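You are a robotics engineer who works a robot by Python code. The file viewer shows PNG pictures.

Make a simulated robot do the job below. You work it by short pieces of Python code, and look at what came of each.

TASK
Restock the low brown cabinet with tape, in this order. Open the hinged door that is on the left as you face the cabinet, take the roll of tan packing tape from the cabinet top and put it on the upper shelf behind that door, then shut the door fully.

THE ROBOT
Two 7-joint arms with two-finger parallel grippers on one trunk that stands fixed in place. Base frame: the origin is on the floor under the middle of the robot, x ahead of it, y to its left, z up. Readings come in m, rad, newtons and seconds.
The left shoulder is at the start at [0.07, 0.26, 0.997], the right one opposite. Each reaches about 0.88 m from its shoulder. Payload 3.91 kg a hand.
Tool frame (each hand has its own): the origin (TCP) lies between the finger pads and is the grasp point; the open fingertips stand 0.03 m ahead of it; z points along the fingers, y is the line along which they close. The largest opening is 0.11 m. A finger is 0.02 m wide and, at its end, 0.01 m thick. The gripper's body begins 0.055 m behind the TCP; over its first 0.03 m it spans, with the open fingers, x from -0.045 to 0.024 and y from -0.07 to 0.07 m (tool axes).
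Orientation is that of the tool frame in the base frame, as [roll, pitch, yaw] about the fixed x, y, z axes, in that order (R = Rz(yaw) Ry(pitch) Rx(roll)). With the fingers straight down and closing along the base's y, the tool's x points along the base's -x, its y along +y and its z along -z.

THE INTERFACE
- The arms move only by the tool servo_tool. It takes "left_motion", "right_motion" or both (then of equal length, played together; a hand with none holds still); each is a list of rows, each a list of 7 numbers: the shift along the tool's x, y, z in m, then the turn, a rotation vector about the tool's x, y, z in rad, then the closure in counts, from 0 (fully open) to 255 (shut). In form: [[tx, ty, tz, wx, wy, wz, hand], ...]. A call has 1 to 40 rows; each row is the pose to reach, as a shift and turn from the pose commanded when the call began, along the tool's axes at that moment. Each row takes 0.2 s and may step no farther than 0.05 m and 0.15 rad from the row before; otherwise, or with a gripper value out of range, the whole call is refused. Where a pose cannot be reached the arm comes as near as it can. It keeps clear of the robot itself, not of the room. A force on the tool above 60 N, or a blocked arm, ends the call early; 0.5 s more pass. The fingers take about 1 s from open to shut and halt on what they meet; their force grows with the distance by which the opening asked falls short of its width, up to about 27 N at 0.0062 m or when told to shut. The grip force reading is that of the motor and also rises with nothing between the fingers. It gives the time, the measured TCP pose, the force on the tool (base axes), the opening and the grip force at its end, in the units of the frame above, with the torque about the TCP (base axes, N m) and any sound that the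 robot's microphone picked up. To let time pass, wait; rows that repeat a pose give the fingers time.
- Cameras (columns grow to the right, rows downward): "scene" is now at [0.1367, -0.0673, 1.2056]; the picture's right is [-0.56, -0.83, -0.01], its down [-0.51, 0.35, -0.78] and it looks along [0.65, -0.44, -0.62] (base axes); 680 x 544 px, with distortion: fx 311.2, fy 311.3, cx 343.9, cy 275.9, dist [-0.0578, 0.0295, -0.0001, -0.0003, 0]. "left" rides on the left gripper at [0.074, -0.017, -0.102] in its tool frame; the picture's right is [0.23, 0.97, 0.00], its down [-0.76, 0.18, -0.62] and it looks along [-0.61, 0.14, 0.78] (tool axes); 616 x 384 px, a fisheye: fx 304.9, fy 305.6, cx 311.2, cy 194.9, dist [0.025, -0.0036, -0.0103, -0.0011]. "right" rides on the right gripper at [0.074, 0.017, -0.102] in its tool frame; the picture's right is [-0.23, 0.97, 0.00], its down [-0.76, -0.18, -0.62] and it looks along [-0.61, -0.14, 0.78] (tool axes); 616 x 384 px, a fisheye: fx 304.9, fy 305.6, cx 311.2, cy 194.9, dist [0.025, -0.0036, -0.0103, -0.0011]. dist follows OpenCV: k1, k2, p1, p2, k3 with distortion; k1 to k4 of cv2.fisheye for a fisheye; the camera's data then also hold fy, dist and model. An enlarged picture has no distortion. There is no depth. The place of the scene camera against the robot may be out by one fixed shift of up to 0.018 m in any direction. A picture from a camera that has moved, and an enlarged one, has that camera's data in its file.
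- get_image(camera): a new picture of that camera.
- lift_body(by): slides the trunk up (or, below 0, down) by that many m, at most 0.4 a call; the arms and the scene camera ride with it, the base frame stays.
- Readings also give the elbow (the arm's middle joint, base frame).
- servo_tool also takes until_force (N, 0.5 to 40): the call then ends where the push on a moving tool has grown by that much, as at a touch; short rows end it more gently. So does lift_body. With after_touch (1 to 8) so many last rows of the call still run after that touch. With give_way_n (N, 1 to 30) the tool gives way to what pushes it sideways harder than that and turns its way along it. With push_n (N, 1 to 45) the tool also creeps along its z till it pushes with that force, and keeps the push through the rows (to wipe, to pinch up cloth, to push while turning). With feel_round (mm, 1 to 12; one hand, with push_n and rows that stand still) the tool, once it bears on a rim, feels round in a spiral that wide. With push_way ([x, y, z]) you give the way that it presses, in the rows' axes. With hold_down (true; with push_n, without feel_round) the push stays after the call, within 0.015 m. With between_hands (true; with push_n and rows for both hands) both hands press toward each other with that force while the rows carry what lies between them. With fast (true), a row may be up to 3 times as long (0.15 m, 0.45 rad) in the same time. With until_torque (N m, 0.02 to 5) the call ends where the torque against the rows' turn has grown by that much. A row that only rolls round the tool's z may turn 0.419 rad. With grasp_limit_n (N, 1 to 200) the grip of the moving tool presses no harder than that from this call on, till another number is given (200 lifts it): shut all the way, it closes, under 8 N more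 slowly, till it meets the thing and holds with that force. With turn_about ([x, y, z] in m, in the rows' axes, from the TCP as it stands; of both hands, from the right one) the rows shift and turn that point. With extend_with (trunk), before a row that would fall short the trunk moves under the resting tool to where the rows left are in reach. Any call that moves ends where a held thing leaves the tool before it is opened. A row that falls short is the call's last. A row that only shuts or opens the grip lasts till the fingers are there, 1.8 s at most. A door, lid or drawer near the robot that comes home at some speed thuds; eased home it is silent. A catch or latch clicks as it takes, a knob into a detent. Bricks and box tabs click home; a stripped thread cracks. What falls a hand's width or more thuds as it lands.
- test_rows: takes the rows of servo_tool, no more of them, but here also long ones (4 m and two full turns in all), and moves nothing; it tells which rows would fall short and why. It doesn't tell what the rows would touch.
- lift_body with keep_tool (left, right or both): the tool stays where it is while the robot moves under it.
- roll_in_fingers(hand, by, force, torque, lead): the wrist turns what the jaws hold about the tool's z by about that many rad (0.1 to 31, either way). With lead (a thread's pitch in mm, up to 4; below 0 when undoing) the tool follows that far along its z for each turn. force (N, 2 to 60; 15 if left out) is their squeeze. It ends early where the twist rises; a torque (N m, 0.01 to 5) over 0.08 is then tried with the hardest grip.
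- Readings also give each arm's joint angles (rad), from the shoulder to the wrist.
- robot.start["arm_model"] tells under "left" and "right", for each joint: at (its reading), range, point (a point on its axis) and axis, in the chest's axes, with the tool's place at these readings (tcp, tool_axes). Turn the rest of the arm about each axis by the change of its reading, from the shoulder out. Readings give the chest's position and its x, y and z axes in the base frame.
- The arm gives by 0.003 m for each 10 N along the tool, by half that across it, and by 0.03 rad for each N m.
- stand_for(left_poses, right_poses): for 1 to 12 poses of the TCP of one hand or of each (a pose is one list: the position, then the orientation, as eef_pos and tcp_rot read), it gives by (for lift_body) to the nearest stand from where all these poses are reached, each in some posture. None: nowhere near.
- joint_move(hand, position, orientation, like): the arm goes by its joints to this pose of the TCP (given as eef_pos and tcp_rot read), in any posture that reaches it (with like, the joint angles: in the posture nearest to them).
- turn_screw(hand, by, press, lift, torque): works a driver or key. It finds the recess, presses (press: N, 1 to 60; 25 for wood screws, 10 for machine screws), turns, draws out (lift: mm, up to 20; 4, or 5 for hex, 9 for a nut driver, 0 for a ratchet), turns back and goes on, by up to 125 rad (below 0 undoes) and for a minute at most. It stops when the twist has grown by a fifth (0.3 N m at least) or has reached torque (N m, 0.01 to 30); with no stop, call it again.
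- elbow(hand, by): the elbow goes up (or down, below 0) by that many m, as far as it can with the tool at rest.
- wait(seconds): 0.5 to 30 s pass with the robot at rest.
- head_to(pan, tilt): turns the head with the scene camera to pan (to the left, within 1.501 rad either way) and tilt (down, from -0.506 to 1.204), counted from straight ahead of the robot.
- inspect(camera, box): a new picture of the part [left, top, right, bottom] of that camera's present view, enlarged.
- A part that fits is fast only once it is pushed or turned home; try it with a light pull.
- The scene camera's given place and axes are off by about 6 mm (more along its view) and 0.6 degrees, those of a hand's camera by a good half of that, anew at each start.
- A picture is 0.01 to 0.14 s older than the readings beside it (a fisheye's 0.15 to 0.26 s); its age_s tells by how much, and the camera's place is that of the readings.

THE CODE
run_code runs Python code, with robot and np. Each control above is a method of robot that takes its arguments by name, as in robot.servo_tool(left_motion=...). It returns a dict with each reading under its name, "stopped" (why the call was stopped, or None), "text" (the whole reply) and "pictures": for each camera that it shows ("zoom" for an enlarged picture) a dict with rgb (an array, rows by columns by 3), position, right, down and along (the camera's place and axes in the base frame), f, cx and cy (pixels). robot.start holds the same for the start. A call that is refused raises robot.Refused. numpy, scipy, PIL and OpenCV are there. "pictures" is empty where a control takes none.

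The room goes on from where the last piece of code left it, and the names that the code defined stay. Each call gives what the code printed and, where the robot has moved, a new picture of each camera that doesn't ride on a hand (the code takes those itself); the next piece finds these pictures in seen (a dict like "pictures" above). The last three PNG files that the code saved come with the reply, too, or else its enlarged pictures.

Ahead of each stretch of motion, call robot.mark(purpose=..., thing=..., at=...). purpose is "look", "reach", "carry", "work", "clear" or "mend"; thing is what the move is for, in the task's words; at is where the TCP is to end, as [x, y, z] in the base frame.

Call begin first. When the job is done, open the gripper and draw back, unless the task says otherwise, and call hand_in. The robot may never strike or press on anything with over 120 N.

Request:
begin()

```text
The code runs in /workdir/runs/start0.
time: 0.0
left_eef_pos: [0.4535, -0.0427, 1.0235]
left_tcp_rot: [3.14, 0.0, 3.14]
left_force: [0.0, -0.4, 0.2]
left_torque: [-0.01, -0.02, 0.01]
left_grip_width: 0.1101
left_gripper_force: 0.0
left_joint angles: [2.552, -0.138, -2.061, 1.491, -0.963, 1.014, -3.004]
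left_elbow: [0.2891, 0.1817, 1.2954]
right_eef_pos: [0.4294, -0.4656, 1.0745]
right_tcp_rot: [3.139, 0.0, -3.142]
right_force: [-0.2, -0.8, -0.5]
right_torque: [0.0, -0.03, -0.03]
right_grip_width: 0.1101
right_gripper_force: 0.0
right_joint angles: [-0.244, 2.569, 0.353, 1.609, -1.445, 0.944, 1.99]
right_elbow: [0.176, -0.4542, 1.3044]
trunk travel left (down, up): [-0.507, 0.433]
chest position: [0.0007, -0.0057, 0.9981]
chest axes: [[1.0, 0.0004, 0.0], [-0.0004, 1.0, 0.0067], [0.0, -0.0067, 1.0]]
head pan, tilt: [-0.6, 0.667]
at 0 s; pictures: scene
```

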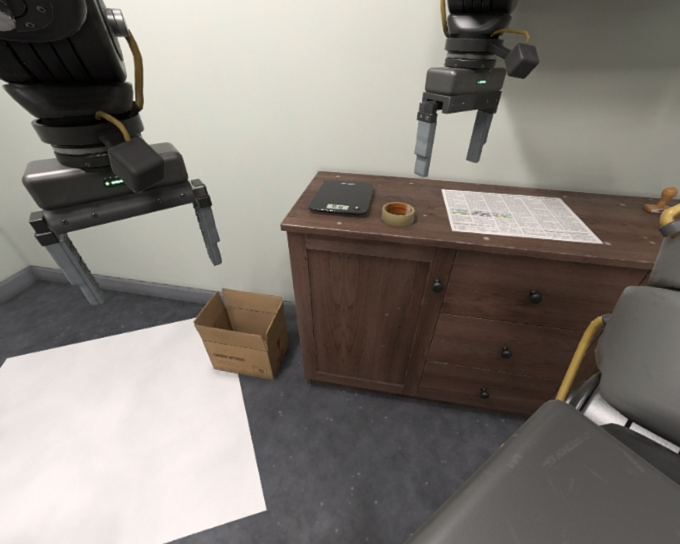

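```python
from PIL import Image
import cv2, json
print(robot.start.keys())
print(json.dumps(robot.start['arm_model'],default=lambda o:o.tolist()))
P0={}
for c in ['scene','left','right']:
    r=robot.get_image(camera=c)
    p=r['pictures'][c]; P0[c]=p
    print(c,{k:v for k,v in p.items() if k!='rgb'})
    Image.fromarray(p['rgb']).resize((p['rgb'].shape[1]*2,p['rgb'].shape[0]*2),Image.LANCZOS).save(f'{c}0.png')
```

```text
dict_keys(['stopped', 'text', 'time', 'left_eef_pos', 'left_tcp_rot', 'left_force', 'left_torque', 'left_grip_width', 'left_gripper_force', 'left_joint angles', 'left_elbow', 'right_eef_pos', 'right_tcp_rot', 'right_force', 'right_torque', 'right_grip_width', 'right_gripper_force', 'right_joint angles', 'right_elbow', 'trunk travel left (down, up)', 'chest position', 'chest axes', 'head pan, tilt', 'pictures', 'arm_model'])
{"left": {"at": [2.55132, -0.13875, -2.06193, 1.49016, -0.96377, 1.01404, -3.00389], "range": [[-1.15192, 2.96706], [-0.40143, 2.56563], [-2.56563, 2.56563], [0.03491, 2.51327], [-1.46608, 1.46608], [-2.00713, 2.00713], [-3.00197, 3.00197]], "point": [[0.07, 0.1944, -0.002], [0.07, 0.2668, -0.0025], [0.1325, 0.2517, 0.091], [0.2886, 0.1894, 0.2981], [0.3901, -0.0176, 0.2571], [0.4553, -0.0271, 0.2162], [0.4553, -0.0278, 0.1612]], "axis": [[0.0, -1.0, 0.0067], [-0.8308, 0.0037, 0.5566], [-0.5512, 0.1328, -0.8237], [0.7689, 0.4641, -0.4397], [-0.5234, 0.0618, -0.8499], [0.137, 0.9905, -0.0123], [-0.0001, 0.0124, 0.9999]], "slides": [false, false, false, false, false, false, false], "tcp": [0.4553, -0.0295, 0.0262], "tool_axes": [[-1.0, -0.0004, 0.0], [-0.0004, 0.9999, -0.0124], [0.0001, -0.0124, -0.9999]]}, "right": {"at": [-0.24382, 2.5693, 0.35308, 1.6085, -1.44478, 0.94492, 1.9902], "range": [[-1.15192, 2.96706], [-0.40143, 2.56563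], [-2.56563, 2.56563], [0.03491, 2.51327], [-1.46608, 1.46608], [-2.00713, 2.00713], [-3.00197, 3.00197]], "point": [[0.07, -0.1811, 0.0005], [0.07, -0.2535, 0.001], [0.093, -0.3143, 0.094], [0.1764, -0.4473, 0.3096], [0.4037, -0.3916, 0.3169], [0.4293, -0.4495, 0.2722], [0.4293, -0.4502, 0.2172]], "axis": [[0.0, -1.0, 0.0067], [-0.9704, 0.0016, 0.2414], [0.203, -0.5361, 0.8194], [-0.2128, 0.7926, 0.5713], [0.2389, -0.5248, 0.817], [0.9132, 0.4076, -0.0052], [-0.0001, -0.0125, -0.9999]], "slides": [false, false, false, false, false, false, false], "tcp": [0.4293, -0.4519, 0.0822], "tool_axes": [[-1.0, -0.0004, 0.0001], [-0.0004, 0.9999, -0.0125], [-0.0001, -0.0125, -0.9999]]}}
scene {'position': array([ 0.1367, -0.0673,  1.2056]), 'right': array([-0.564 , -0.8258, -0.0055]), 'down': array([-0.5107,  0.3541, -0.7834]), 'along': array([ 0.6489, -0.4391, -0.6214]), 'f': 311.2, 'cx': 343.9, 'cy': 275.9, 'fy': 311.3, 'dist': array([-0.0578,  0.0295, -0.0001, -0.0003,  0.    ]), 'model': 'radial', 'age_s': 0.11}
left {'position': array([ 0.3789, -0.0603,  1.1264]), 'right': array([-0.2277,  0.9738,  0.0013]), 'down': array([0.7617, 0.1773, 0.6233]), 'along': array([ 0.6067,  0.1429, -0.782 ]), 'f': 304.9, 'cx': 311.2, 'cy': 194.9, 'fy': 305.6, 'dist': array([ 0.025 , -0.0036, -0.0103, -0.0011]), 'model': 'fisheye', 'age_s': 0.211}
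right {'position': array([ 0.3551, -0.449 ,  1.1755]), 'right': array([2.262e-01, 9.741e-01, 3.000e-04]), 'down': array([ 0.7622, -0.1772,  0.6225]), 'along': array([ 0.6065, -0.1406, -0.7826]), 'f': 304.9, 'cx': 311.2, 'cy': 194.9, 'fy': 305.6, 'dist': array([ 0.025 , -0.0036, -0.0103, -0.0011]), 'model': 'fisheye', 'age_s': 0.213}
at 0 s; pictures: scene0.png, left0.png, right0.png
```

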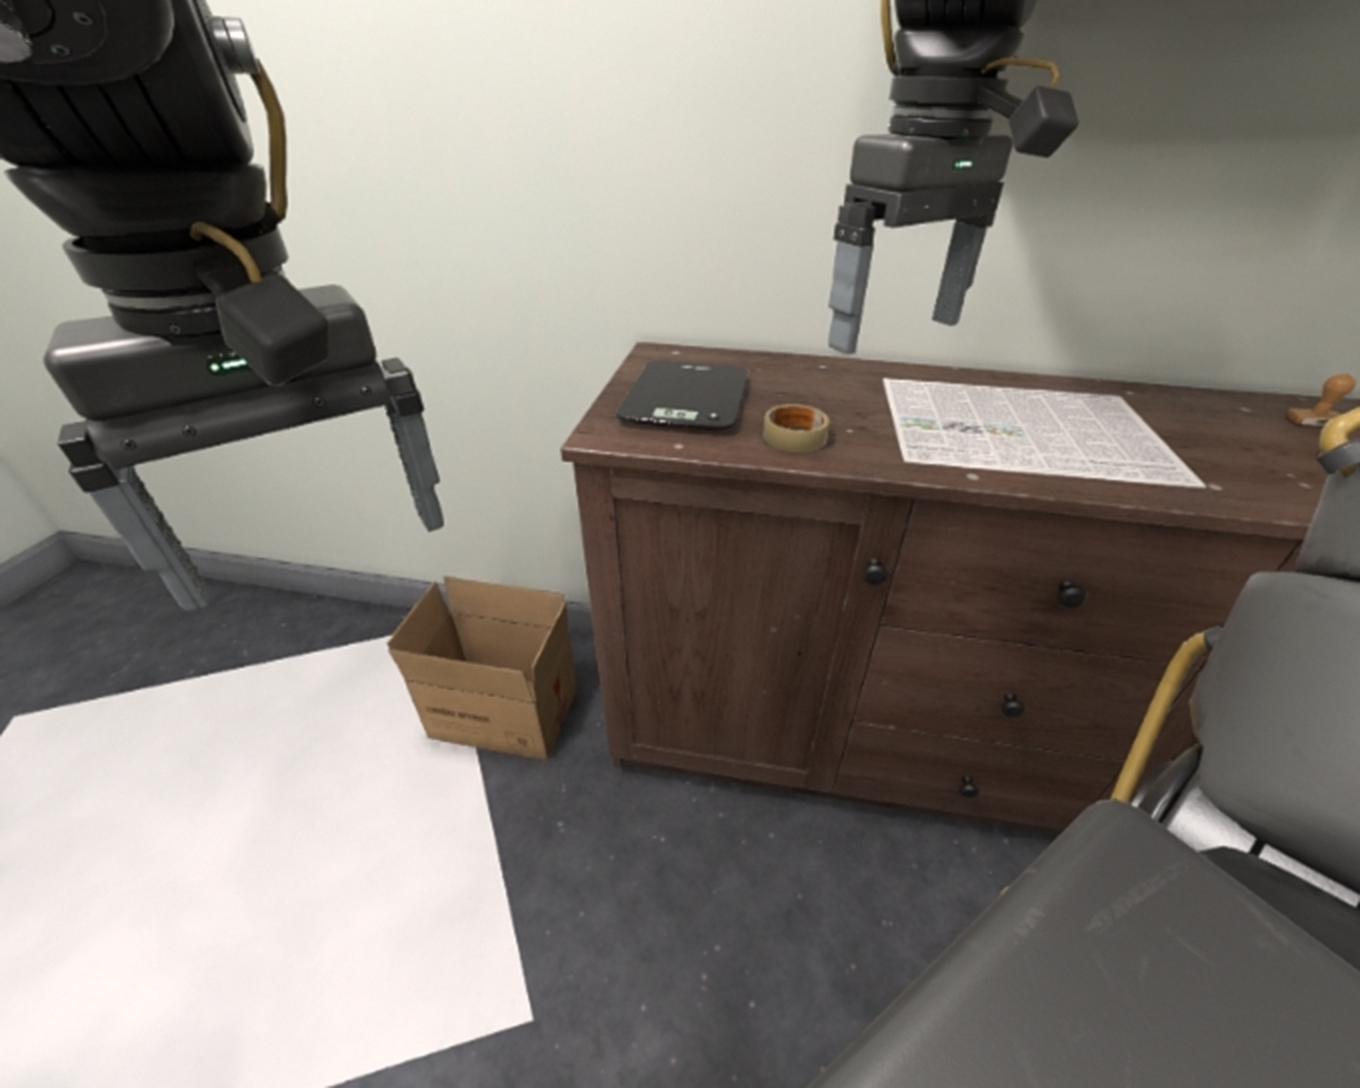

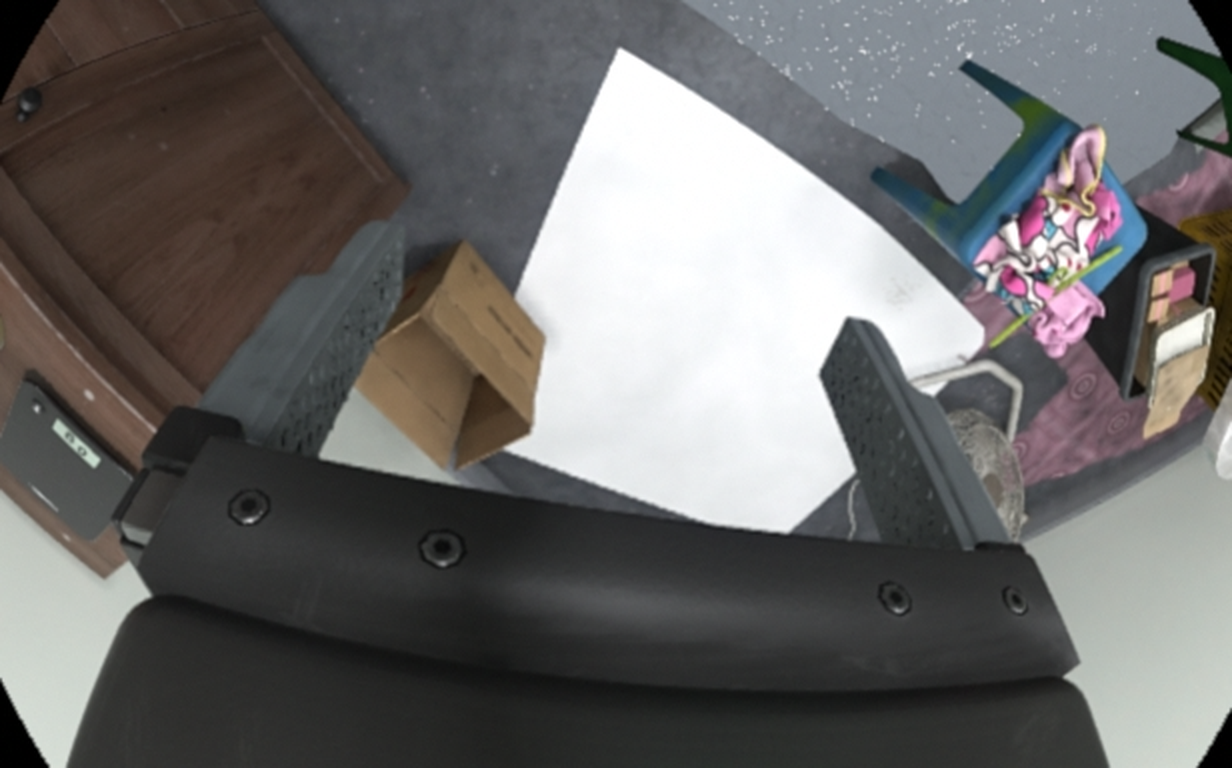

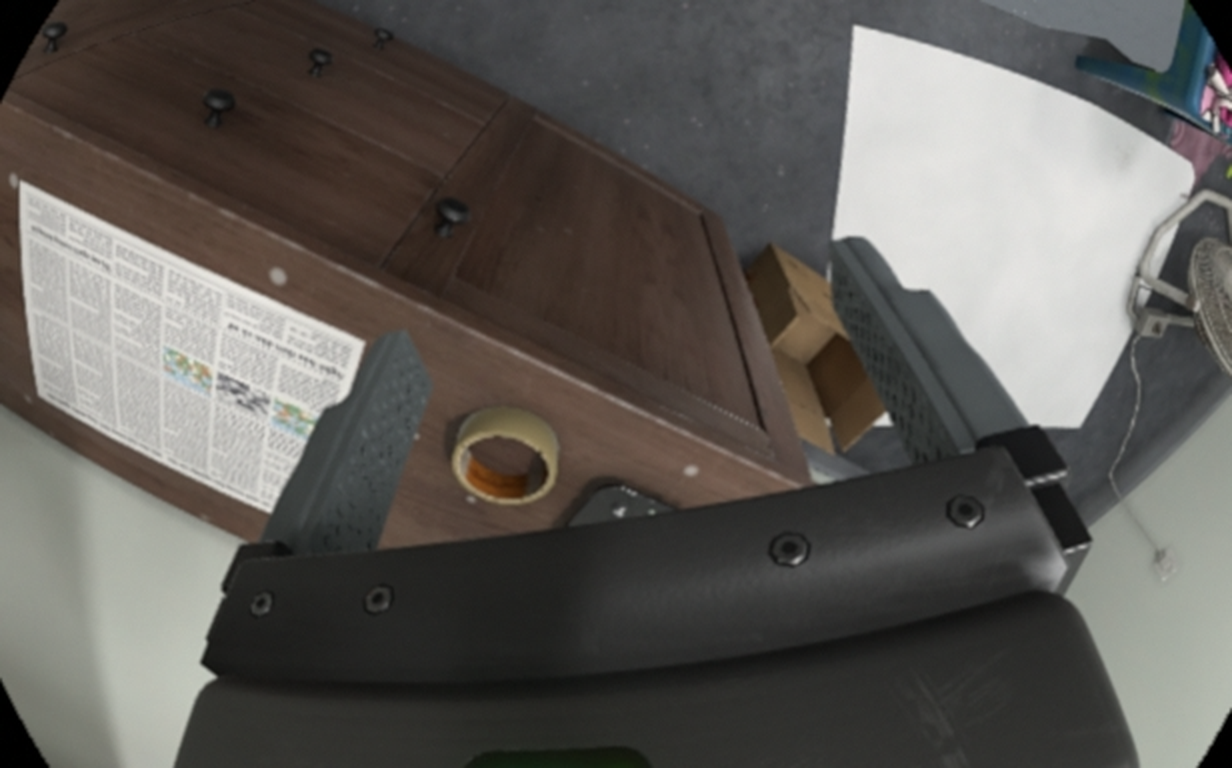

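```python
from scipy.spatial.transform import Rotation as Rot
np.set_printoptions(precision=4,suppress=True)
def Kof(p): return np.array([[p['f'],0,p['cx']],[0,p.get('fy',p['f']),p['cy']],[0,0,1.]])
def ray(p,u,v):
    K=Kof(p); m=p.get('model')
    pt=np.array([[[u,v]]],float)
    if m=='fisheye': n=cv2.fisheye.undistortPoints(pt,K,np.array(p['dist'],float))[0,0]
    elif p.get('dist') is not None and np.any(p['dist']): n=cv2.undistortPoints(pt,K,np.array(p['dist'],float))[0,0]
    else: n=np.array([(u-K[0,2])/K[0,0],(v-K[1,2])/K[1,1]])
    d=n[0]*np.array(p['right'])+n[1]*np.array(p['down'])+np.array(p['along'])
    return np.array(p['position'],float),d/np.linalg.norm(d)
def proj(p,X):
    X=np.atleast_2d(np.array(X,float))-p['position']
    c=np.stack([X@p['right'],X@p['down'],X@p['along']],1)
    K=Kof(p); m=p.get('model')
    if m=='fisheye': return cv2.fisheye.projectPoints(c[None],np.zeros(3),np.zeros(3),K,np.array(p['dist'],float))[0][0]
    d=np.array(p['dist'],float) if p.get('dist') is not None else np.zeros(5)
    return cv2.projectPoints(c,np.zeros(3),np.zeros(3),K,d)[0][:,0]
def tri(*rs):
    A=np.zeros((3,3));b=np.zeros(3)
    for o,d in rs:
        M=np.eye(3)-np.outer(d,d);A+=M;b+=M@o
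    X=np.linalg.solve(A,b)
    return X,np.array([np.linalg.norm(np.cross(X-o,d)) for o,d in rs])
def onz(r,z):
    o,d=r; return o+d*(z-o[2])/d[2]
def onplane(r,p0,n):
    o,d=r; return o+d*((p0-o)@n)/(d@n)
S,L,R=P0['scene'],P0['left'],P0['right']
h=lambda p,u,v: ray(p,(u-.5)/2,(v-.5)/2)
print('knob',tri(h(S,875,573),h(R,451,212),h(L,29,100)))
print('dknob1',tri(h(S,1071,595),h(R,219,101)))
print('dknob2',tri(h(S,1011,705),h(R,319,57)))
print('dknob3',tri(h(S,968,788),h(R,383,35)))
print('tape top',tri(h(S,796,417),h(R,506,464)))
print('top FL corner',tri(h(S,562,451),h(R,812,483)))
print('top BL corner',tri(h(S,638,343),h(L,105,577)))
print('bottom FL',tri(h(S,614,765),h(R,722,217),h(L,411,189)))
print('news FL',tri(h(S,904,461),h(R,364,342)))
print('news FR',tri(h(S,1204,486),h(R,21,182)))
print('news BR',tri(h(S,1121,397),h(R,38,398)))
print('paper',tri(h(S,532,1020),h(R,854,26),h(L,620,47)))
Z={}
def zoom(cam,box,name):
    r=robot.inspect(camera=cam,box=box); p=r['pictures']['zoom']; Z[name]=p
    Image.fromarray(p['rgb']).save(name+'.png'); print(name,p['rgb'].shape,p['f'],p['cx'],p['cy']); return p
zoom('scene',[270,160,490,400],'z1')
zoom('scene',[370,190,470,310],'z2')
zoom('right',[170,70,330,270],'z3')
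```

```text
knob (array([ 0.5159, -0.6402,  0.6643]), array([0.0102, 0.0056, 0.0062]))
dknob1 (array([ 0.3409, -0.8247,  0.6592]), array([0.0077, 0.0077]))
dknob2 (array([ 0.3423, -0.8265,  0.4239]), array([0.0114, 0.0114]))
dknob3 (array([ 0.3436, -0.8315,  0.1771]), array([0.0116, 0.0116]))
tape top (array([ 0.6878, -0.623 ,  0.8244]), array([0.0056, 0.0056]))
top FL corner (array([ 0.8512, -0.3545,  0.7719]), array([0.0172, 0.0172]))
top BL corner (array([ 1.0868, -0.6059,  0.816 ]), array([0.0002, 0.0002]))
bottom FL (array([ 0.8398, -0.3597,  0.0479]), array([0.0088, 0.0068, 0.01  ]))
news FL (array([ 0.5631, -0.7073,  0.7903]), array([0.0053, 0.0053]))
news FR (array([ 0.3028, -0.97  ,  0.7998]), array([0.0081, 0.0081]))
news BR (array([ 0.5151, -1.2068,  0.7789]), array([0.0083, 0.0083]))
paper (array([ 0.5175, -0.0321,  0.0008]), array([0.0164, 0.0089, 0.0111]))
z1 (545, 680, 3) 694.4 257.1 263.0
z2 (545, 680, 3) 1397.4 -5.7 390.6
z3 (616, 616, 3) 839.2 501.5 390.1
at 0 s; pictures: z1.png, z2.png, z3.png
```

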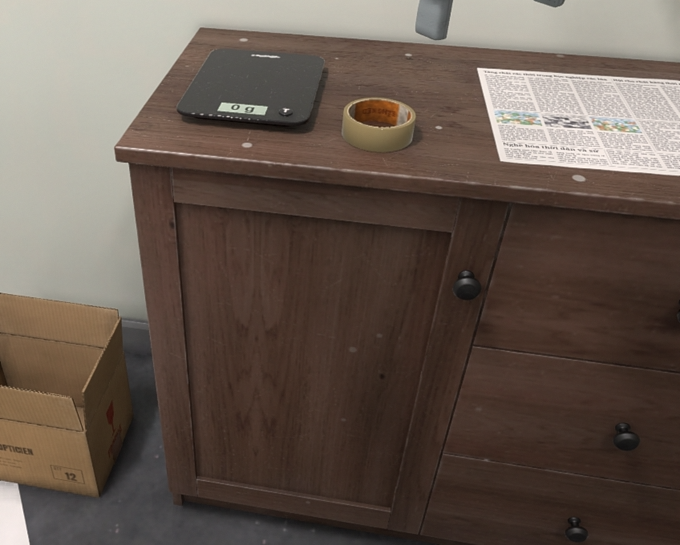

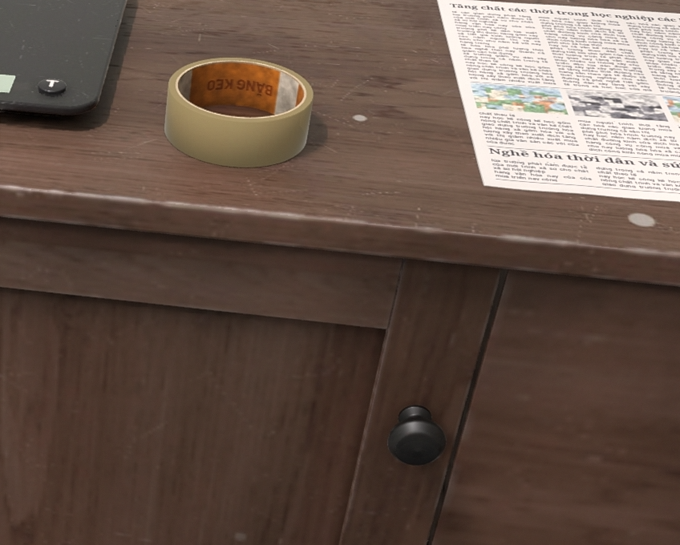

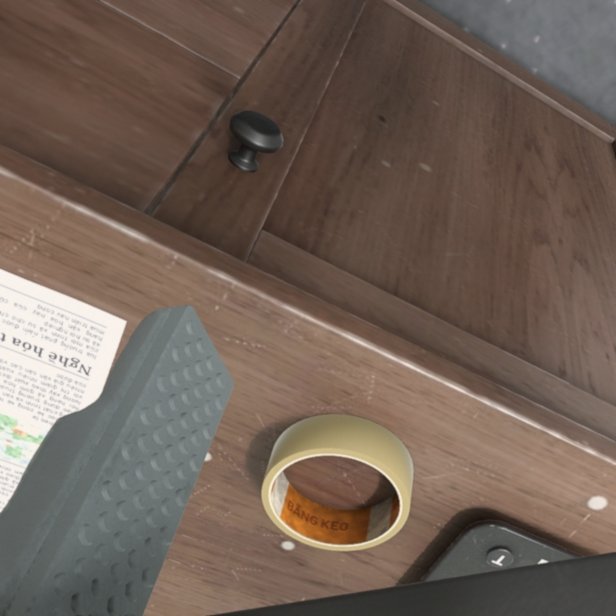

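```python
zoom('left',[0,0,220,200],'z4')
zoom('right',[300,80,440,260],'z5')
zoom('right',[0,0,220,220],'z6')
for k in Z: print(k,{a:b for a,b in Z[k].items() if a!='rgb'})
```

```text
z4 (616, 616, 3) 283.8 608.4 608.4
z5 (616, 616, 3) 951.5 102.5 397.7
z6 (616, 616, 3) 270.9 580.9 580.9
z1 {'position': array([ 0.1367, -0.0673,  1.2056]), 'right': array([-0.564 , -0.8258, -0.0055]), 'down': array([-0.5107,  0.3541, -0.7834]), 'along': array([ 0.6489, -0.4391, -0.6214]), 'f': 694.4, 'cx': 257.1, 'cy': 263.0, 'age_s': 0.11}
z2 {'position': array([ 0.1367, -0.0673,  1.2056]), 'right': array([-0.564 , -0.8258, -0.0055]), 'down': array([-0.5107,  0.3541, -0.7834]), 'along': array([ 0.6489, -0.4391, -0.6214]), 'f': 1397.4, 'cx': -5.7, 'cy': 390.6, 'age_s': 0.11}
z3 {'position': array([ 0.3551, -0.449 ,  1.1755]), 'right': array([0.2262, 0.9741, 0.0003]), 'down': array([ 0.7622, -0.1772,  0.6225]), 'along': array([ 0.6065, -0.1406, -0.7826]), 'f': 839.2, 'cx': 501.5, 'cy': 390.1, 'age_s': 0.213}
z4 {'position': array([ 0.3789, -0.0603,  1.1264]), 'right': array([-0.2277,  0.9738,  0.0013]), 'down': array([0.7617, 0.1773, 0.6233]), 'along': array([ 0.6067,  0.1429, -0.782 ]), 'f': 283.8, 'cx': 608.4, 'cy': 608.4, 'age_s': 0.211}
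z5 {'position': array([ 0.3551, -0.449 ,  1.1755]), 'right': array([0.2262, 0.9741, 0.0003]), 'down': array([ 0.7622, -0.1772,  0.6225]), 'along': array([ 0.6065, -0.1406, -0.7826]), 'f': 951.5, 'cx': 102.5, 'cy': 397.7, 'age_s': 0.213}
z6 {'position': array([ 0.3551, -0.449 ,  1.1755]), 'right': array([0.2262, 0.9741, 0.0003]), 'down': array([ 0.7622, -0.1772,  0.6225]), 'along': array([ 0.6065, -0.1406, -0.7826]), 'f': 270.9, 'cx': 580.9, 'cy': 580.9, 'age_s': 0.213}
at 0 s; pictures: z4.png, z5.png, z6.png
```

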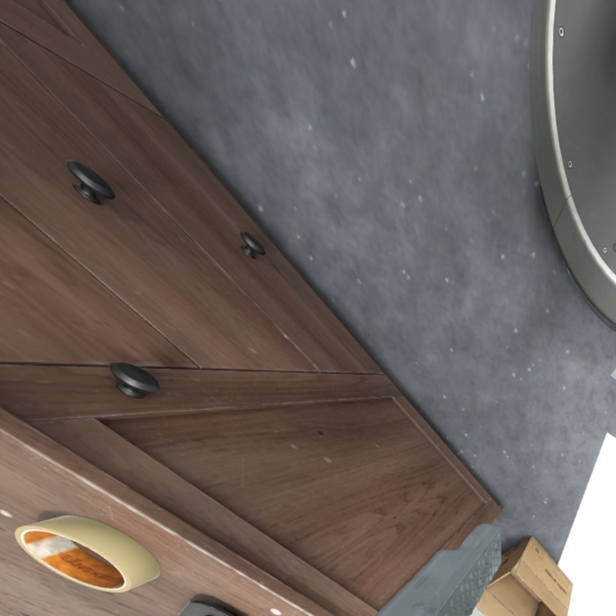

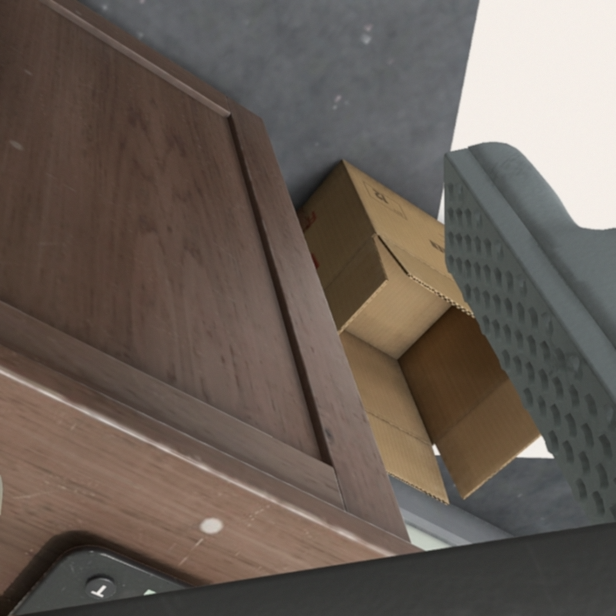

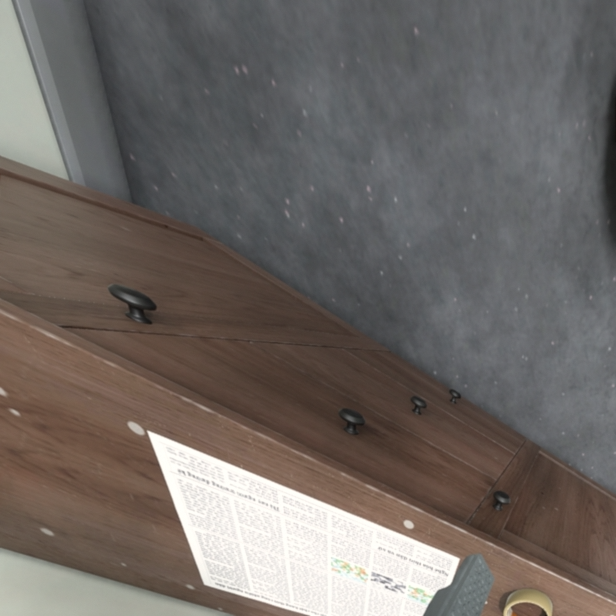

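```python
from scipy.optimize import least_squares
PIC=dict(Z); PIC.update(S=S,L=L,R=R)
CAM={'z1':0,'z2':0,'S':0,'z4':1,'L':1,'z3':2,'z5':2,'z6':2,'R':2}
hh=lambda u,v:((u-.5)/2,(v-.5)/2)
OBS={
'knob':[('z2',416,441),('z3',256,131),('z4',135,378)],
'spotA':[('z1',246.5,145),('z5',211,526),('z4',276,612)],
'spotB':[('z2',641.5,219.5),('z6',408.5,524)],
'spotC':[('z2',359.5,118),('z3',207,457),('z4',5,513)],
'spotD':[('S',*hh(1215,487)),('z6',136,428)],
'newsFL':[('z2',483.5,185.5),('z3',126,320)],
'newsFR':[('S',*hh(1204,486)),('z6',147,431)],
'newsBR':[('S',*hh(1121,397)),('z6',205,585)],
'pTR':[('z2',386,329),('z3',262,231),('z4',96,417)],
'pTL':[('z1',174,202),('z5',333,466)],
'pBL':[('z1',196,480),('z5',229,112)],
'dBL':[('z1',171,492),('z5',263,120),('z4',503,507)],
'dBR':[('z1',419,535),('z4',385,374),('z6',526,441)],
'tare':[('z2',51,85),('z3',500,558)],
'dk1':[('S',*hh(1071,595)),('z6',351,416)],
'dk2':[('z1',627,439),('z4',91,179),('z6',418,402)],
'dk3':[('z1',576,533),('z4',252,243),('z6',454,394)],
'paper':[('S',*hh(532,1020)),('R',*hh(854,26)),('L',*hh(620,47))],
'topBL':[('z1',200,28),('L',*hh(105,577))],
}
names=list(OBS)
def corr(p,c):
    q=dict(p); Rr=Rot.from_rotvec(c[3:])
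    q['position']=p['position']+c[:3]
    for k in('right','down','along'): q[k]=Rr.apply(p[k])
    return q
RAY={n:[(CAM[k],)+ray(PIC[k],u,v) for k,u,v in OBS[n]] for n in names}
X0=np.array([tri(*[(o,d) for c,o,d in RAY[n]])[0] for n in names])
def res(x):
    C=x[:18].reshape(3,6); X=x[18:-3].reshape(-1,3); zt,th,dd=x[-3:]
    r=[]
    for i,n in enumerate(names):
        for c,o,d in RAY[n]:
            o2=o+C[c,:3]; d2=Rot.from_rotvec(C[c,3:]).apply(d); v=X[i]-o2
            r+=list(np.cross(v/np.linalg.norm(v),d2)/0.0015)
    r+=list(C[0,:3]/0.01)+list(C[0,3:]/0.008)
    for c in(1,2): r+=list(C[c,:3]/0.0025)+list(C[c,3:]/0.004)
    I=names.index
    for n in['spotA','spotB','spotC','spotD','newsFL','newsFR','newsBR','topBL']: r.append((X[I(n),2]-zt)/0.001)
    nn=np.array([np.cos(th),np.sin(th),0])
    for n in['pTR','pTL','pBL','dBL','dBR']: r.append((X[I(n)]@nn-dd)/0.001)
    r.append(X[I('paper'),2]/0.002)
    r+=list((X[I('dk1'),:2]-X[I('dk2'),:2])/0.001)+list((X[I('dk1'),:2]-X[I('dk3'),:2])/0.001)+list((X[I('pTL'),:2]-X[I('pBL'),:2])/0.001)
    r.append((X[I('dk1')]-X[I('knob')])@nn/0.001)
    r.append((X[I('pTR'),2]-X[I('pTL'),2])/0.001); r.append((X[I('dBR'),2]-X[I('dBL'),2])/0.001)
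    return np.array(r)
sol=least_squares(res,np.r_[np.zeros(18),X0.ravel(),0.79,2.35,-0.85],loss='soft_l1')
C=sol.x[:18].reshape(3,6); X=dict(zip(names,sol.x[18:-3].reshape(-1,3))); zt,th,dd=sol.x[-3:]
print(C,zt,np.degrees(th),dd,np.sqrt(np.mean(sol.fun**2)),np.abs(sol.fun).max())
nrm=np.array([np.cos(th),np.sin(th),0]); uu=np.array([-nrm[1],nrm[0],0]); ez=np.array([0,0,1.])
O=X['dBL'].copy(); O[2]=0; O+=nrm*(dd-O@nrm)
def toC(p): p=np.array(p)-O; return np.array([p@uu,p@nrm,p[2]])
def frC(a,b,c): return O+a*uu+b*nrm+c*ez
print(O,uu,nrm)
for n in names: print(n,X[n],toC(X[n]))
print('robot',toC([0,0,0]),'Lsh',toC([0.07,0.26,1]),'Rsh',toC([0.07,-0.26,1]))
```

```text
[[-0.0125  0.0048  0.0023 -0.0105  0.0042  0.0029]
 [ 0.0018 -0.0002 -0.0024  0.0035 -0.0041  0.0006]
 [-0.001  -0.0001  0.0016  0.0089  0.0024 -0.0001]] 0.8011122016505363 135.41885637413682 -0.8431454617681209 0.6652819342979527 4.055926590935122
[ 0.8339 -0.355   0.    ] [-0.7019 -0.7123  0.    ] [-0.7123  0.7019  0.    ]
knob [ 0.5136 -0.6395  0.6613] [0.4274 0.0284 0.6613]
spotA [ 0.7493 -0.4742  0.8004] [ 0.1442 -0.0233  0.8004]
spotB [ 0.4765 -0.7413  0.8011] [ 0.5259 -0.0166  0.8011]
spotC [ 0.6515 -0.6985  0.8016] [ 0.3727 -0.1112  0.8016]
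spotD [ 0.2889 -0.9832  0.8011] [ 0.8299 -0.0528  0.8011]
newsFL [ 0.5506 -0.697   0.8011] [ 0.4424 -0.0382  0.8011]
newsFR [ 0.2953 -0.9731  0.8014] [ 0.8183 -0.0502  0.8014]
newsBR [ 0.4977 -1.1604  0.801 ] [ 0.8096 -0.3258  0.801 ]
pTR [ 0.553  -0.6396  0.7201] [0.3999 0.0003 0.7201]
pTL [ 0.7958 -0.3938  0.7202] [ 0.0543 -0.0001  0.7202]
pBL [ 0.7959 -0.3937  0.1216] [ 0.0542 -0.      0.1216]
dBL [ 0.8336 -0.3548  0.0687] [0.     0.0004 0.0687]
dBR [ 0.5129 -0.6816  0.0688] [ 0.4579 -0.0005  0.0688]
tare [ 0.7639 -0.5421  0.8192] [ 0.1824 -0.0815  0.8192]
dk1 [ 0.3321 -0.823   0.6633] [0.6855 0.0289 0.6633]
dk2 [ 0.3319 -0.823   0.4279] [0.6856 0.029  0.4279]
dk3 [ 0.3323 -0.8231  0.1926] [0.6855 0.0287 0.1926]
paper [ 0.513  -0.0293  0.0002] [-0.0068  0.4571  0.0002]
topBL [ 1.1212 -0.6281  0.8011] [-0.0072 -0.3963  0.8011]
robot [0.3324 0.8431 0.    ] Lsh [0.0981 0.9758 1.    ] Rsh [0.4685 0.6108 1.    ]
at 0 s; pictures: none, as the robot has not moved
```

```python
PC={k:corr(PIC[k],C[CAM[k]]) for k in PIC}
# tape top outer rim samples
rim={'z2':[(168,85),(313,96),(238,58),(240,121)],'z3':[(262,492),(411,490),(338,551),(335,448)]}
bot={'z2':[(235,165),(190,155),(285,160)],'z3':[(338,414),(300,421),(380,425)]}
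def rr(x):
    r=[]
    for k in rim:
        for u,v in rim[k]: r.append(np.linalg.norm(onz(ray(PC[k],u,v),x[2])[:2]-x[:2])-x[3])
        for u,v in bot[k]: r.append(np.linalg.norm(onz(ray(PC[k],u,v),zt)[:2]-x[:2])-x[3])
    return r
s=least_squares(rr,[0.68,-0.62,0.84,0.047]); print('tape',s.x,s.fun,toC(s.x[:3])); TAPE=s.x.copy()
print('knob dia',np.linalg.norm(onplane(ray(PC['z2'],388,440),X['knob'],nrm)-onplane(ray(PC['z2'],444.5,443),X['knob'],nrm)))
print('knob base',toC(onplane(ray(PC['z3'],243,160),O,nrm)),toC(onplane(ray(PC['z2'],415,418),O,nrm)))
print('top edge',toC(onz(ray(PC['z2'],340,220),zt)),toC(onz(ray(PC['z3'],300,308),zt)),toC(onz(ray(PC['z1'],115,147),zt)))
for z in(0.0,0.1,0.2,0.3): print('base edge',onz(ray(PC['z4'],531,70),z),onz(ray(PC['z4'],612,330),z))
print('box',toC(onz(h(PC['S'],546,759),0)),toC(onz(h(PC['S'],428,738),0)))
print('scale FR',toC(onz(ray(PC['z2'],100,100),0.818)))
AM=robot.start['arm_model']
CH0=np.array(robot.start['chest position']); CHA=np.array(robot.start['chest axes']).T
def fk(hand,q,dz=0,ch=None):
    m=AM[hand]; Rm=np.eye(3); t=np.zeros(3); pts=[];ax=[]
    for i in range(7):
        p=np.array(m['point'][i]);a=np.array(m['axis'][i]);a=a/np.linalg.norm(a)
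        pts.append(Rm@p+t);ax.append(Rm@a)
        Ri=cv2.Rodrigues(a*(q[i]-m['at'][i]))[0]
        t=t+Rm@(p-Ri@p);Rm=Rm@Ri
    tcp=Rm@np.array(m['tcp'])+t; Rt=Rm@np.array(m['tool_axes']).T
    c=CH0+[0,0,dz] if ch is None else ch
    return CHA@tcp+c,CHA@Rt,np.array(pts)@CHA.T+c,np.array(ax)@CHA.T
q0=np.array(robot.start['right_joint angles']); print(fk('right',q0)); print(fk('right',np.zeros(7)))
print(fk('left',robot.start['left_joint angles'])[:3])
```

```text
tape [ 0.6804 -0.6212  0.8299  0.0432] [-0.0003  0.0004 -0.0006 -0.0008 -0.0008 -0.0003  0.0007 -0.      0.0019
  0.0002 -0.0004  0.      0.0003 -0.0003] [ 0.2973 -0.0775  0.8299]
knob dia 0.03301230972517944
knob base [0.4284 0.     0.6502] [ 0.4292 -0.      0.6557]
top edge [0.3604 0.0164 0.8011] [0.3662 0.0167 0.8011] [-0.0087  0.0151  0.8011]
base edge [-0.0575 -0.3188  0.    ] [ 0.2697 -0.0717  0.    ]
base edge [-0.0185 -0.2958  0.1   ] [ 0.2796 -0.0707  0.1   ]
base edge [ 0.0205 -0.2728  0.2   ] [ 0.2895 -0.0697  0.2   ]
base edge [ 0.0595 -0.2499  0.3   ] [ 0.2993 -0.0687  0.3   ]
box [-0.1564 -0.0098  0.    ] [-0.4416 -0.0091  0.    ]
scale FR [ 0.2143 -0.0699  0.818 ]
(array([ 0.4301, -0.4582,  1.077 ]), array([[-1.    , -0.001 , -0.0005],
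       [-0.001 ,  1.    , -0.0065],
       [ 0.0005, -0.0065, -1.    ]]), array([[ 0.0708, -0.1868,  0.9974],
       [ 0.0708, -0.2592,  0.9974],
       [ 0.0938, -0.3206,  1.09  ],
       [ 0.1773, -0.4551,  1.3046],
       [ 0.4046, -0.3993,  1.3122],
       [ 0.4302, -0.4569,  1.2671],
       [ 0.4302, -0.4573,  1.212 ]]), array([[ 0.0004, -1.    ,  0.    ],
       [-0.9704, -0.0004,  0.2416],
       [ 0.2033, -0.5418,  0.8156],
       [-0.2129,  0.7886,  0.5769],
       [ 0.2397, -0.5303,  0.8133],
       [ 0.913 ,  0.408 , -0.0031],
       [-0.0005, -0.0065, -1.    ]]))
(array([ 0.0708, -0.2592,  0.1194]), array([[-1.    , -0.0004, -0.    ],
       [-0.0004,  1.    , -0.0001],
       [ 0.    , -0.0001, -1.    ]]), array([[ 0.0708, -0.1868,  0.9974],
       [ 0.0708, -0.2592,  0.9974],
       [ 0.0708, -0.2592,  0.8839],
       [ 0.1018, -0.2592,  0.619 ],
       [ 0.0708, -0.2592,  0.387 ],
       [ 0.0708, -0.2592,  0.3095],
       [ 0.0708, -0.2592,  0.2545]]), array([[ 0.0004, -1.    ,  0.    ],
       [-1.    , -0.0004, -0.    ],
       [ 0.    ,  0.    , -1.    ],
       [ 0.0005, -1.    , -0.    ],
       [-1.    , -0.0005, -0.0001],
       [ 0.0005, -1.    ,  0.0001],
       [-0.    , -0.0001, -1.    ]]))
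(array([ 0.4557, -0.0353,  1.0244]), array([[-1.    ,  0.0007,  0.0002],
       [ 0.0007,  1.    , -0.0066],
       [-0.0002, -0.0066, -1.    ]]), array([[ 0.0706,  0.1887,  0.9974],
       [ 0.0706,  0.2611,  0.9974],
       [ 0.133 ,  0.2455,  1.0908],
       [ 0.289 ,  0.1821,  1.2977],
       [ 0.3905, -0.0247,  1.2554],
       [ 0.4557, -0.034 ,  1.2145],
       [ 0.4557, -0.0344,  1.1595]]))
at 0 s; pictures: none, as the robot has not moved
```

```python
LIM=np.array(AM['right']['range'])
def ik(hand,p,Rt,qi,dz=0,w=0.02,qref=None):
    qref=np.array(qi if qref is None else qref)
    def f(q):
        t,Rq,_,_=fk(hand,q,dz)
        return np.r_[(t-p)*10,Rot.from_matrix(Rq@Rt.T).as_rotvec()*2,w*(q-qref)]
    s=least_squares(f,np.clip(qi,LIM[:,0]+.011,LIM[:,1]-.011),bounds=(LIM[:,0]+.01,LIM[:,1]-.01))
    return s.x,np.linalg.norm(s.fun[:6])
def toolR(dirh,beta,camup=True):
    d=np.array(dirh,float);d/=np.linalg.norm(d)
    z=d*np.cos(beta)-ez*np.sin(beta); x=d*np.sin(beta)+ez*np.cos(beta)
    if not camup:x=-x
    return np.stack([x,np.cross(z,x),z],1)
HINGE=frC(0.0,-0.005,0)
KN=frC(0.4275,0.025,0.661)
rad=np.radians
def doorpose(ang,beta,camup=True,s=0.012,back=0):
    Rz=Rot.from_rotvec([0,0,-ang]).as_matrix()
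    Rt=Rz@toolR(-nrm,beta,camup)
    return HINGE+Rz@(KN-HINGE)-Rt[:,2]*(s+back),Rt
print(toC(doorpose(rad(90),rad(40))[0]))
rng=np.random.default_rng(0)
for camup in(True,False):
  for qref in([0.0,1.2,0.3,1.5,-0.3,0,0],[0.3,0.6,0,1.5,0,0,0],[0,1.8,0.3,1.5,-0.8,0.3,0]):
    q=np.array(qref,float); q[6]=-1.5 if camup else 1.5
    print('camup',camup,qref)
    for a in(0,20,40,60,80,90):
        p,Rt=doorpose(rad(a),rad(40),camup)
        q,e=ik('right',p,Rt,q)
        print(a,p,q.round(2),round(e,3),'elbow',fk('right',q)[2][3].round(2))
```

```text
[-0.0392  0.4225  0.6687]
camup True [0.0, 1.2, 0.3, 1.5, -0.3, 0, 0]
0 [ 0.5095 -0.6355  0.6687] [ 0.05  1.01  0.03  1.77 -0.72 -1.11 -1.37] 0.001 elbow [ 0.11 -0.58  0.8 ]
20 [ 0.4345 -0.5067  0.6687] [ 0.02  0.65  0.01  2.16 -0.54 -1.87 -1.42] 0.0 elbow [ 0.11 -0.49  0.7 ]
40 [ 0.4081 -0.3599  0.6687] [ 0.22  0.8  -0.69  2.25 -0.01 -2.   -1.1 ] 0.836 elbow [ 0.15 -0.52  0.73]
60 [ 0.4336 -0.213   0.6687] [ 0.37  0.45 -0.81  2.01 -0.   -2.   -0.79] 1.6 elbow [ 0.22 -0.4   0.68]
80 [ 0.5077 -0.0836  0.6687] [ 1.17 -0.39 -0.35  0.04 -0.49 -2.   -0.02] 0.679 elbow [ 0.4  -0.1   0.89]
90 [ 0.5605 -0.0306  0.6687] [ 1.23 -0.39 -0.18  0.04 -0.44 -2.    0.1 ] 0.45 elbow [ 0.41 -0.11  0.91]
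camup True [0.3, 0.6, 0, 1.5, 0, 0, 0]
0 [ 0.5095 -0.6355  0.6687] [ 0.04  0.94  0.1   1.77 -0.71 -1.14 -1.47] 0.001 elbow [ 0.11 -0.57  0.78]
20 [ 0.4345 -0.5067  0.6687] [ 0.02  0.64  0.03  2.16 -0.57 -1.87 -1.42] 0.0 elbow [ 0.11 -0.49  0.7 ]
40 [ 0.4081 -0.3599  0.6687] [ 0.22  0.8  -0.69  2.25 -0.01 -2.   -1.1 ] 0.836 elbow [ 0.15 -0.52  0.73]
60 [ 0.4336 -0.213   0.6687] [ 0.37  0.45 -0.81  2.01 -0.   -2.   -0.79] 1.6 elbow [ 0.22 -0.4   0.68]
80 [ 0.5077 -0.0836  0.6687] [ 1.17 -0.39 -0.35  0.04 -0.49 -2.   -0.02] 0.679 elbow [ 0.4  -0.1   0.89]
90 [ 0.5605 -0.0306  0.6687] [ 1.23 -0.39 -0.18  0.04 -0.44 -2.    0.1 ] 0.45 elbow [ 0.41 -0.11  0.91]
camup True [0, 1.8, 0.3, 1.5, -0.8, 0.3, 0]
0 [ 0.5095 -0.6355  0.6687] [ 0.1   1.11 -0.13  1.77 -0.73 -1.07 -1.21] 0.001 elbow [ 0.12 -0.6   0.83]
20 [ 0.4345 -0.5067  0.6687] [ 0.02  0.69 -0.03  2.16 -0.47 -1.87 -1.44] 0.0 elbow [ 0.11 -0.5   0.71]
40 [ 0.4081 -0.3599  0.6687] [ 0.22  0.8  -0.69  2.25 -0.01 -2.   -1.1 ] 0.836 elbow [ 0.15 -0.52  0.73]
60 [ 0.4336 -0.213   0.6687] [ 0.37  0.45 -0.81  2.01 -0.   -2.   -0.79] 1.6 elbow [ 0.22 -0.4   0.68]
80 [ 0.5077 -0.0836  0.6687] [ 1.17 -0.39 -0.35  0.04 -0.49 -2.   -0.02] 0.679 elbow [ 0.4  -0.1   0.89]
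90 [ 0.5605 -0.0306  0.6687] [ 1.23 -0.39 -0.18  0.04 -0.44 -2.    0.1 ] 0.45 elbow [ 0.41 -0.11  0.91]
camup False [0.0, 1.2, 0.3, 1.5, -0.3, 0, 0]
0 [ 0.5095 -0.6355  0.6687] [ 0.04  0.96  0.08  1.77 -0.71 -1.13  1.69] 0.001 elbow [ 0.11 -0.57  0.78]
20 [ 0.4345 -0.5067  0.6687] [ 0.02  0.64  0.02  2.16 -0.56 -1.87  1.72] 0.0 elbow [ 0.11 -0.49  0.7 ]
40 [ 0.4081 -0.3599  0.6687] [ 0.22  0.8  -0.69  2.25 -0.01 -2.    2.04] 0.836 elbow [ 0.15 -0.52  0.73]
60 [ 0.4336 -0.213   0.6687] [ 0.37  0.45 -0.81  2.01 -0.   -2.    2.36] 1.6 elbow [ 0.22 -0.4   0.68]
80 [ 0.5077 -0.0836  0.6687] [ 1.17 -0.39 -0.39  0.04 -0.37 -2.    2.99] 0.684 elbow [ 0.4  -0.1   0.89]
90 [ 0.5605 -0.0306  0.6687] [ 1.23 -0.39 -0.24  0.04 -0.23 -2.    2.99] 0.486 elbow [ 0.41 -0.11  0.91]
camup False [0.3, 0.6, 0, 1.5, 0, 0, 0]
0 [ 0.5095 -0.6355  0.6687] [ 0.04  0.85  0.2   1.77 -0.67 -1.17  1.52] 0.001 elbow [ 0.11 -0.55  0.75]
20 [ 0.4345 -0.5067  0.6687] [ 0.02  0.63  0.04  2.16 -0.59 -1.87  1.73] 0.0 elbow [ 0.11 -0.48  0.69]
40 [ 0.4081 -0.3599  0.6687] [ 0.22  0.8  -0.68  2.25 -0.02 -2.    2.04] 0.836 elbow [ 0.15 -0.52  0.73]
60 [ 0.4336 -0.213   0.6687] [ 0.37  0.45 -0.81  2.01 -0.   -2.    2.36] 1.6 elbow [ 0.22 -0.4   0.68]
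80 [ 0.5077 -0.0836  0.6687] [ 1.17 -0.39 -0.39  0.04 -0.37 -2.    2.99] 0.684 elbow [ 0.4  -0.1   0.89]
90 [ 0.5605 -0.0306  0.6687] [ 1.23 -0.39 -0.24  0.04 -0.23 -2.    2.99] 0.486 elbow [ 0.41 -0.11  0.91]
camup False [0, 1.8, 0.3, 1.5, -0.8, 0.3, 0]
0 [ 0.5095 -0.6355  0.6687] [ 0.09  1.09 -0.09  1.77 -0.73 -1.08  1.89] 0.001 elbow [ 0.12 -0.59  0.82]
20 [ 0.4345 -0.5067  0.6687] [ 0.02  0.68 -0.02  2.16 -0.49 -1.87  1.71] 0.0 elbow [ 0.11 -0.5   0.7 ]
40 [ 0.4081 -0.3599  0.6687] [ 0.22  0.8  -0.69  2.25 -0.01 -2.    2.04] 0.836 elbow [ 0.15 -0.52  0.73]
60 [ 0.4336 -0.213   0.6687] [ 0.37  0.45 -0.81  2.01 -0.   -2.    2.36] 1.6 elbow [ 0.22 -0.4   0.68]
80 [ 0.5077 -0.0836  0.6687] [ 1.17 -0.39 -0.39  0.04 -0.37 -2.    2.99] 0.684 elbow [ 0.4  -0.1   0.89]
90 [ 0.5605 -0.0306  0.6687] [ 1.23 -0.39 -0.24  0.04 -0.23 -2.    2.99] 0.486 elbow [ 0.41 -0.11  0.91]
at 0 s; pictures: none, as the robot has not moved
```

```python
import time
def jac(hand,q,dz):
    t,Rq,pts,ax=fk(hand,q,dz)
    return t,Rq,np.vstack([np.cross(ax,t-pts).T,ax.T])
MID=LIM.mean(1);HALF=(LIM[:,1]-LIM[:,0])/2
def ik2(hand,p,Rt,qi,dz=0,it=40,k=0.3):
    q=np.array(qi,float)
    for i in range(it):
        t,Rq,J=jac(hand,q,dz)
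        e=np.r_[p-t,0.3*cv2.Rodrigues(Rt@Rq.T)[0].ravel()]; J[3:]*=0.3
        Ji=J.T@np.linalg.inv(J@J.T+1e-4*np.eye(6))
        x=(q-MID)/HALF; g=-k*x**5/HALF if i<it-4 else 0*q
        dq=Ji@e+(np.eye(7)-Ji@J)@g
        dq*=min(1,0.4/max(1e-9,np.abs(dq).max()))
        q=np.clip(q+dq,LIM[:,0],LIM[:,1])
    t,Rq,_,_=fk(hand,q,dz)
    return q,np.linalg.norm(np.r_[p-t,0.3*cv2.Rodrigues(Rt@Rq.T)[0].ravel()])
def marg(q): return np.minimum(q-LIM[:,0],LIM[:,1]-q).min()
def knobR(gam,phi,camout=True):
    side=np.cos(phi)*ez+np.sin(phi)*uu
    z=-nrm*np.cos(gam)-side*np.sin(gam); x=nrm*np.sin(gam)-side*np.cos(gam)
    if not camout:x=-x
    return np.stack([x,np.cross(z,x),z],1)
def doorpose(ang,R0,s=0.012,back=0):
    Rz=Rot.from_rotvec([0,0,-ang]).as_matrix(); Rt=Rz@R0
    return HINGE+Rz@(KN-HINGE)-Rt[:,2]*(s+back),Rt
t0=time.time()
for gam in(55,65):
 for phi in(0,25,45):
  for dz in(0,0.1,0.2):
    R0=knobR(rad(gam),rad(phi))
    q=np.array([0.1,1.0,-0.1,1.5,-0.5,-1,1.7]);out=[]
    for a in(0,15,30,45,60,75,85):
        q,e=ik2('right',*doorpose(rad(a),R0),q,dz); out.append(round(marg(q),2) if e<0.002 else -round(e,3))
    print(gam,phi,dz,[float(o) for o in out],q.round(2))
print(time.time()-t0)
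```

```text
55 0 0 [0.26, -0.15, -0.445, -0.577, -0.659, -0.725, -0.294] [ 1.42 -0.4  -0.08  0.03 -1.24 -1.99  3.  ]
55 0 0.1 [0.62, 0.47, 0.11, -0.079, -0.146, -0.129, -0.054] [ 0.85 -0.3  -0.89  0.61  0.69 -2.01  2.21]
55 0 0.2 [1.03, 0.76, 0.38, 0.07, -0.029, -0.004, -0.02] [ 0.93 -0.4  -0.52  0.05  0.01 -1.62  2.81]
55 25 0 [0.52, 0.1, 0.14, -0.097, -0.233, -0.23, -0.176] [ 0.93 -0.16 -1.16  1.16  0.4  -2.01  2.76]
55 25 0.1 [0.73, 0.62, 0.38, 0.02, -0.099, -0.116, -0.068] [ 0.84 -0.26 -1.31  0.75  0.76 -2.01  2.5 ]
55 25 0.2 [1.01, 0.89, 0.62, 0.15, -0.049, -0.153, -0.1] [ 0.95 -0.4   2.28  0.13  0.13  1.47  0.15]
55 45 0 [0.62, 0.43, 0.06, -0.27, -0.607, -0.541, -0.486] [ 1.87 -0.4   2.57  1.79 -0.07  0.88  0.34]
55 45 0.1 [0.8, 0.66, 0.39, 0.19, -0.038, -0.216, -0.376] [ 0.66 -0.4   0.44  1.    1.47  0.44  1.15]
55 45 0.2 [0.91, 0.86, 0.66, 0.35, 0.0, -0.178, -0.185] [ 0.86 -0.4   1.97  0.24  0.03  1.47  0.35]
65 0 0 [0.2, -0.096, -0.365, -0.54, -0.641, -0.74, -0.373] [ 1.51 -0.4  -0.3   0.03 -1.47 -1.72  3.  ]
65 0 0.1 [0.29, -0.012, -0.306, -0.514, -0.644, -0.272, -0.312] [ 1.16 -0.32 -0.39  0.03 -1.39 -1.54  3.  ]
65 0 0.2 [0.74, 0.7, 0.39, 0.15, 0.0, 0.02, 0.08] [ 0.73 -0.32 -0.6   0.51  0.48 -1.72  2.38]
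65 25 0 [0.46, 0.08, -0.158, -0.034, -0.175, -0.192, -0.154] [ 0.88 -0.09 -1.12  1.37  0.38 -2.01  2.81]
65 25 0.1 [0.52, 0.52, 0.39, 0.18, -0.044, -0.08, -0.056] [ 0.78 -0.12 -1.26  1.09  0.64 -2.01  2.66]
65 25 0.2 [0.72, 0.88, 0.65, 0.43, 0.12, 0.06, 0.09] [ 0.68 -0.31 -1.09  0.57  0.72 -1.71  2.56]
65 45 0 [0.55, 0.5, 0.13, 0.03, -0.153, -0.194, -0.159] [ 0.98 -0.09 -1.48  1.36  0.45 -2.01  3.  ]
65 45 0.1 [0.62, 0.73, 0.38, 0.29, -0.008, -0.154, -0.28] [ 0.55 -0.4   0.07  0.97  1.47  0.05  1.15]
65 45 0.2 [0.68, 0.9, 0.66, 0.49, 0.11, -0.082, -0.107] [ 0.89 -0.4   1.77  0.03  0.83  1.35  1.1 ]
1.071852445602417
at 0 s; pictures: none, as the robot has not moved
```

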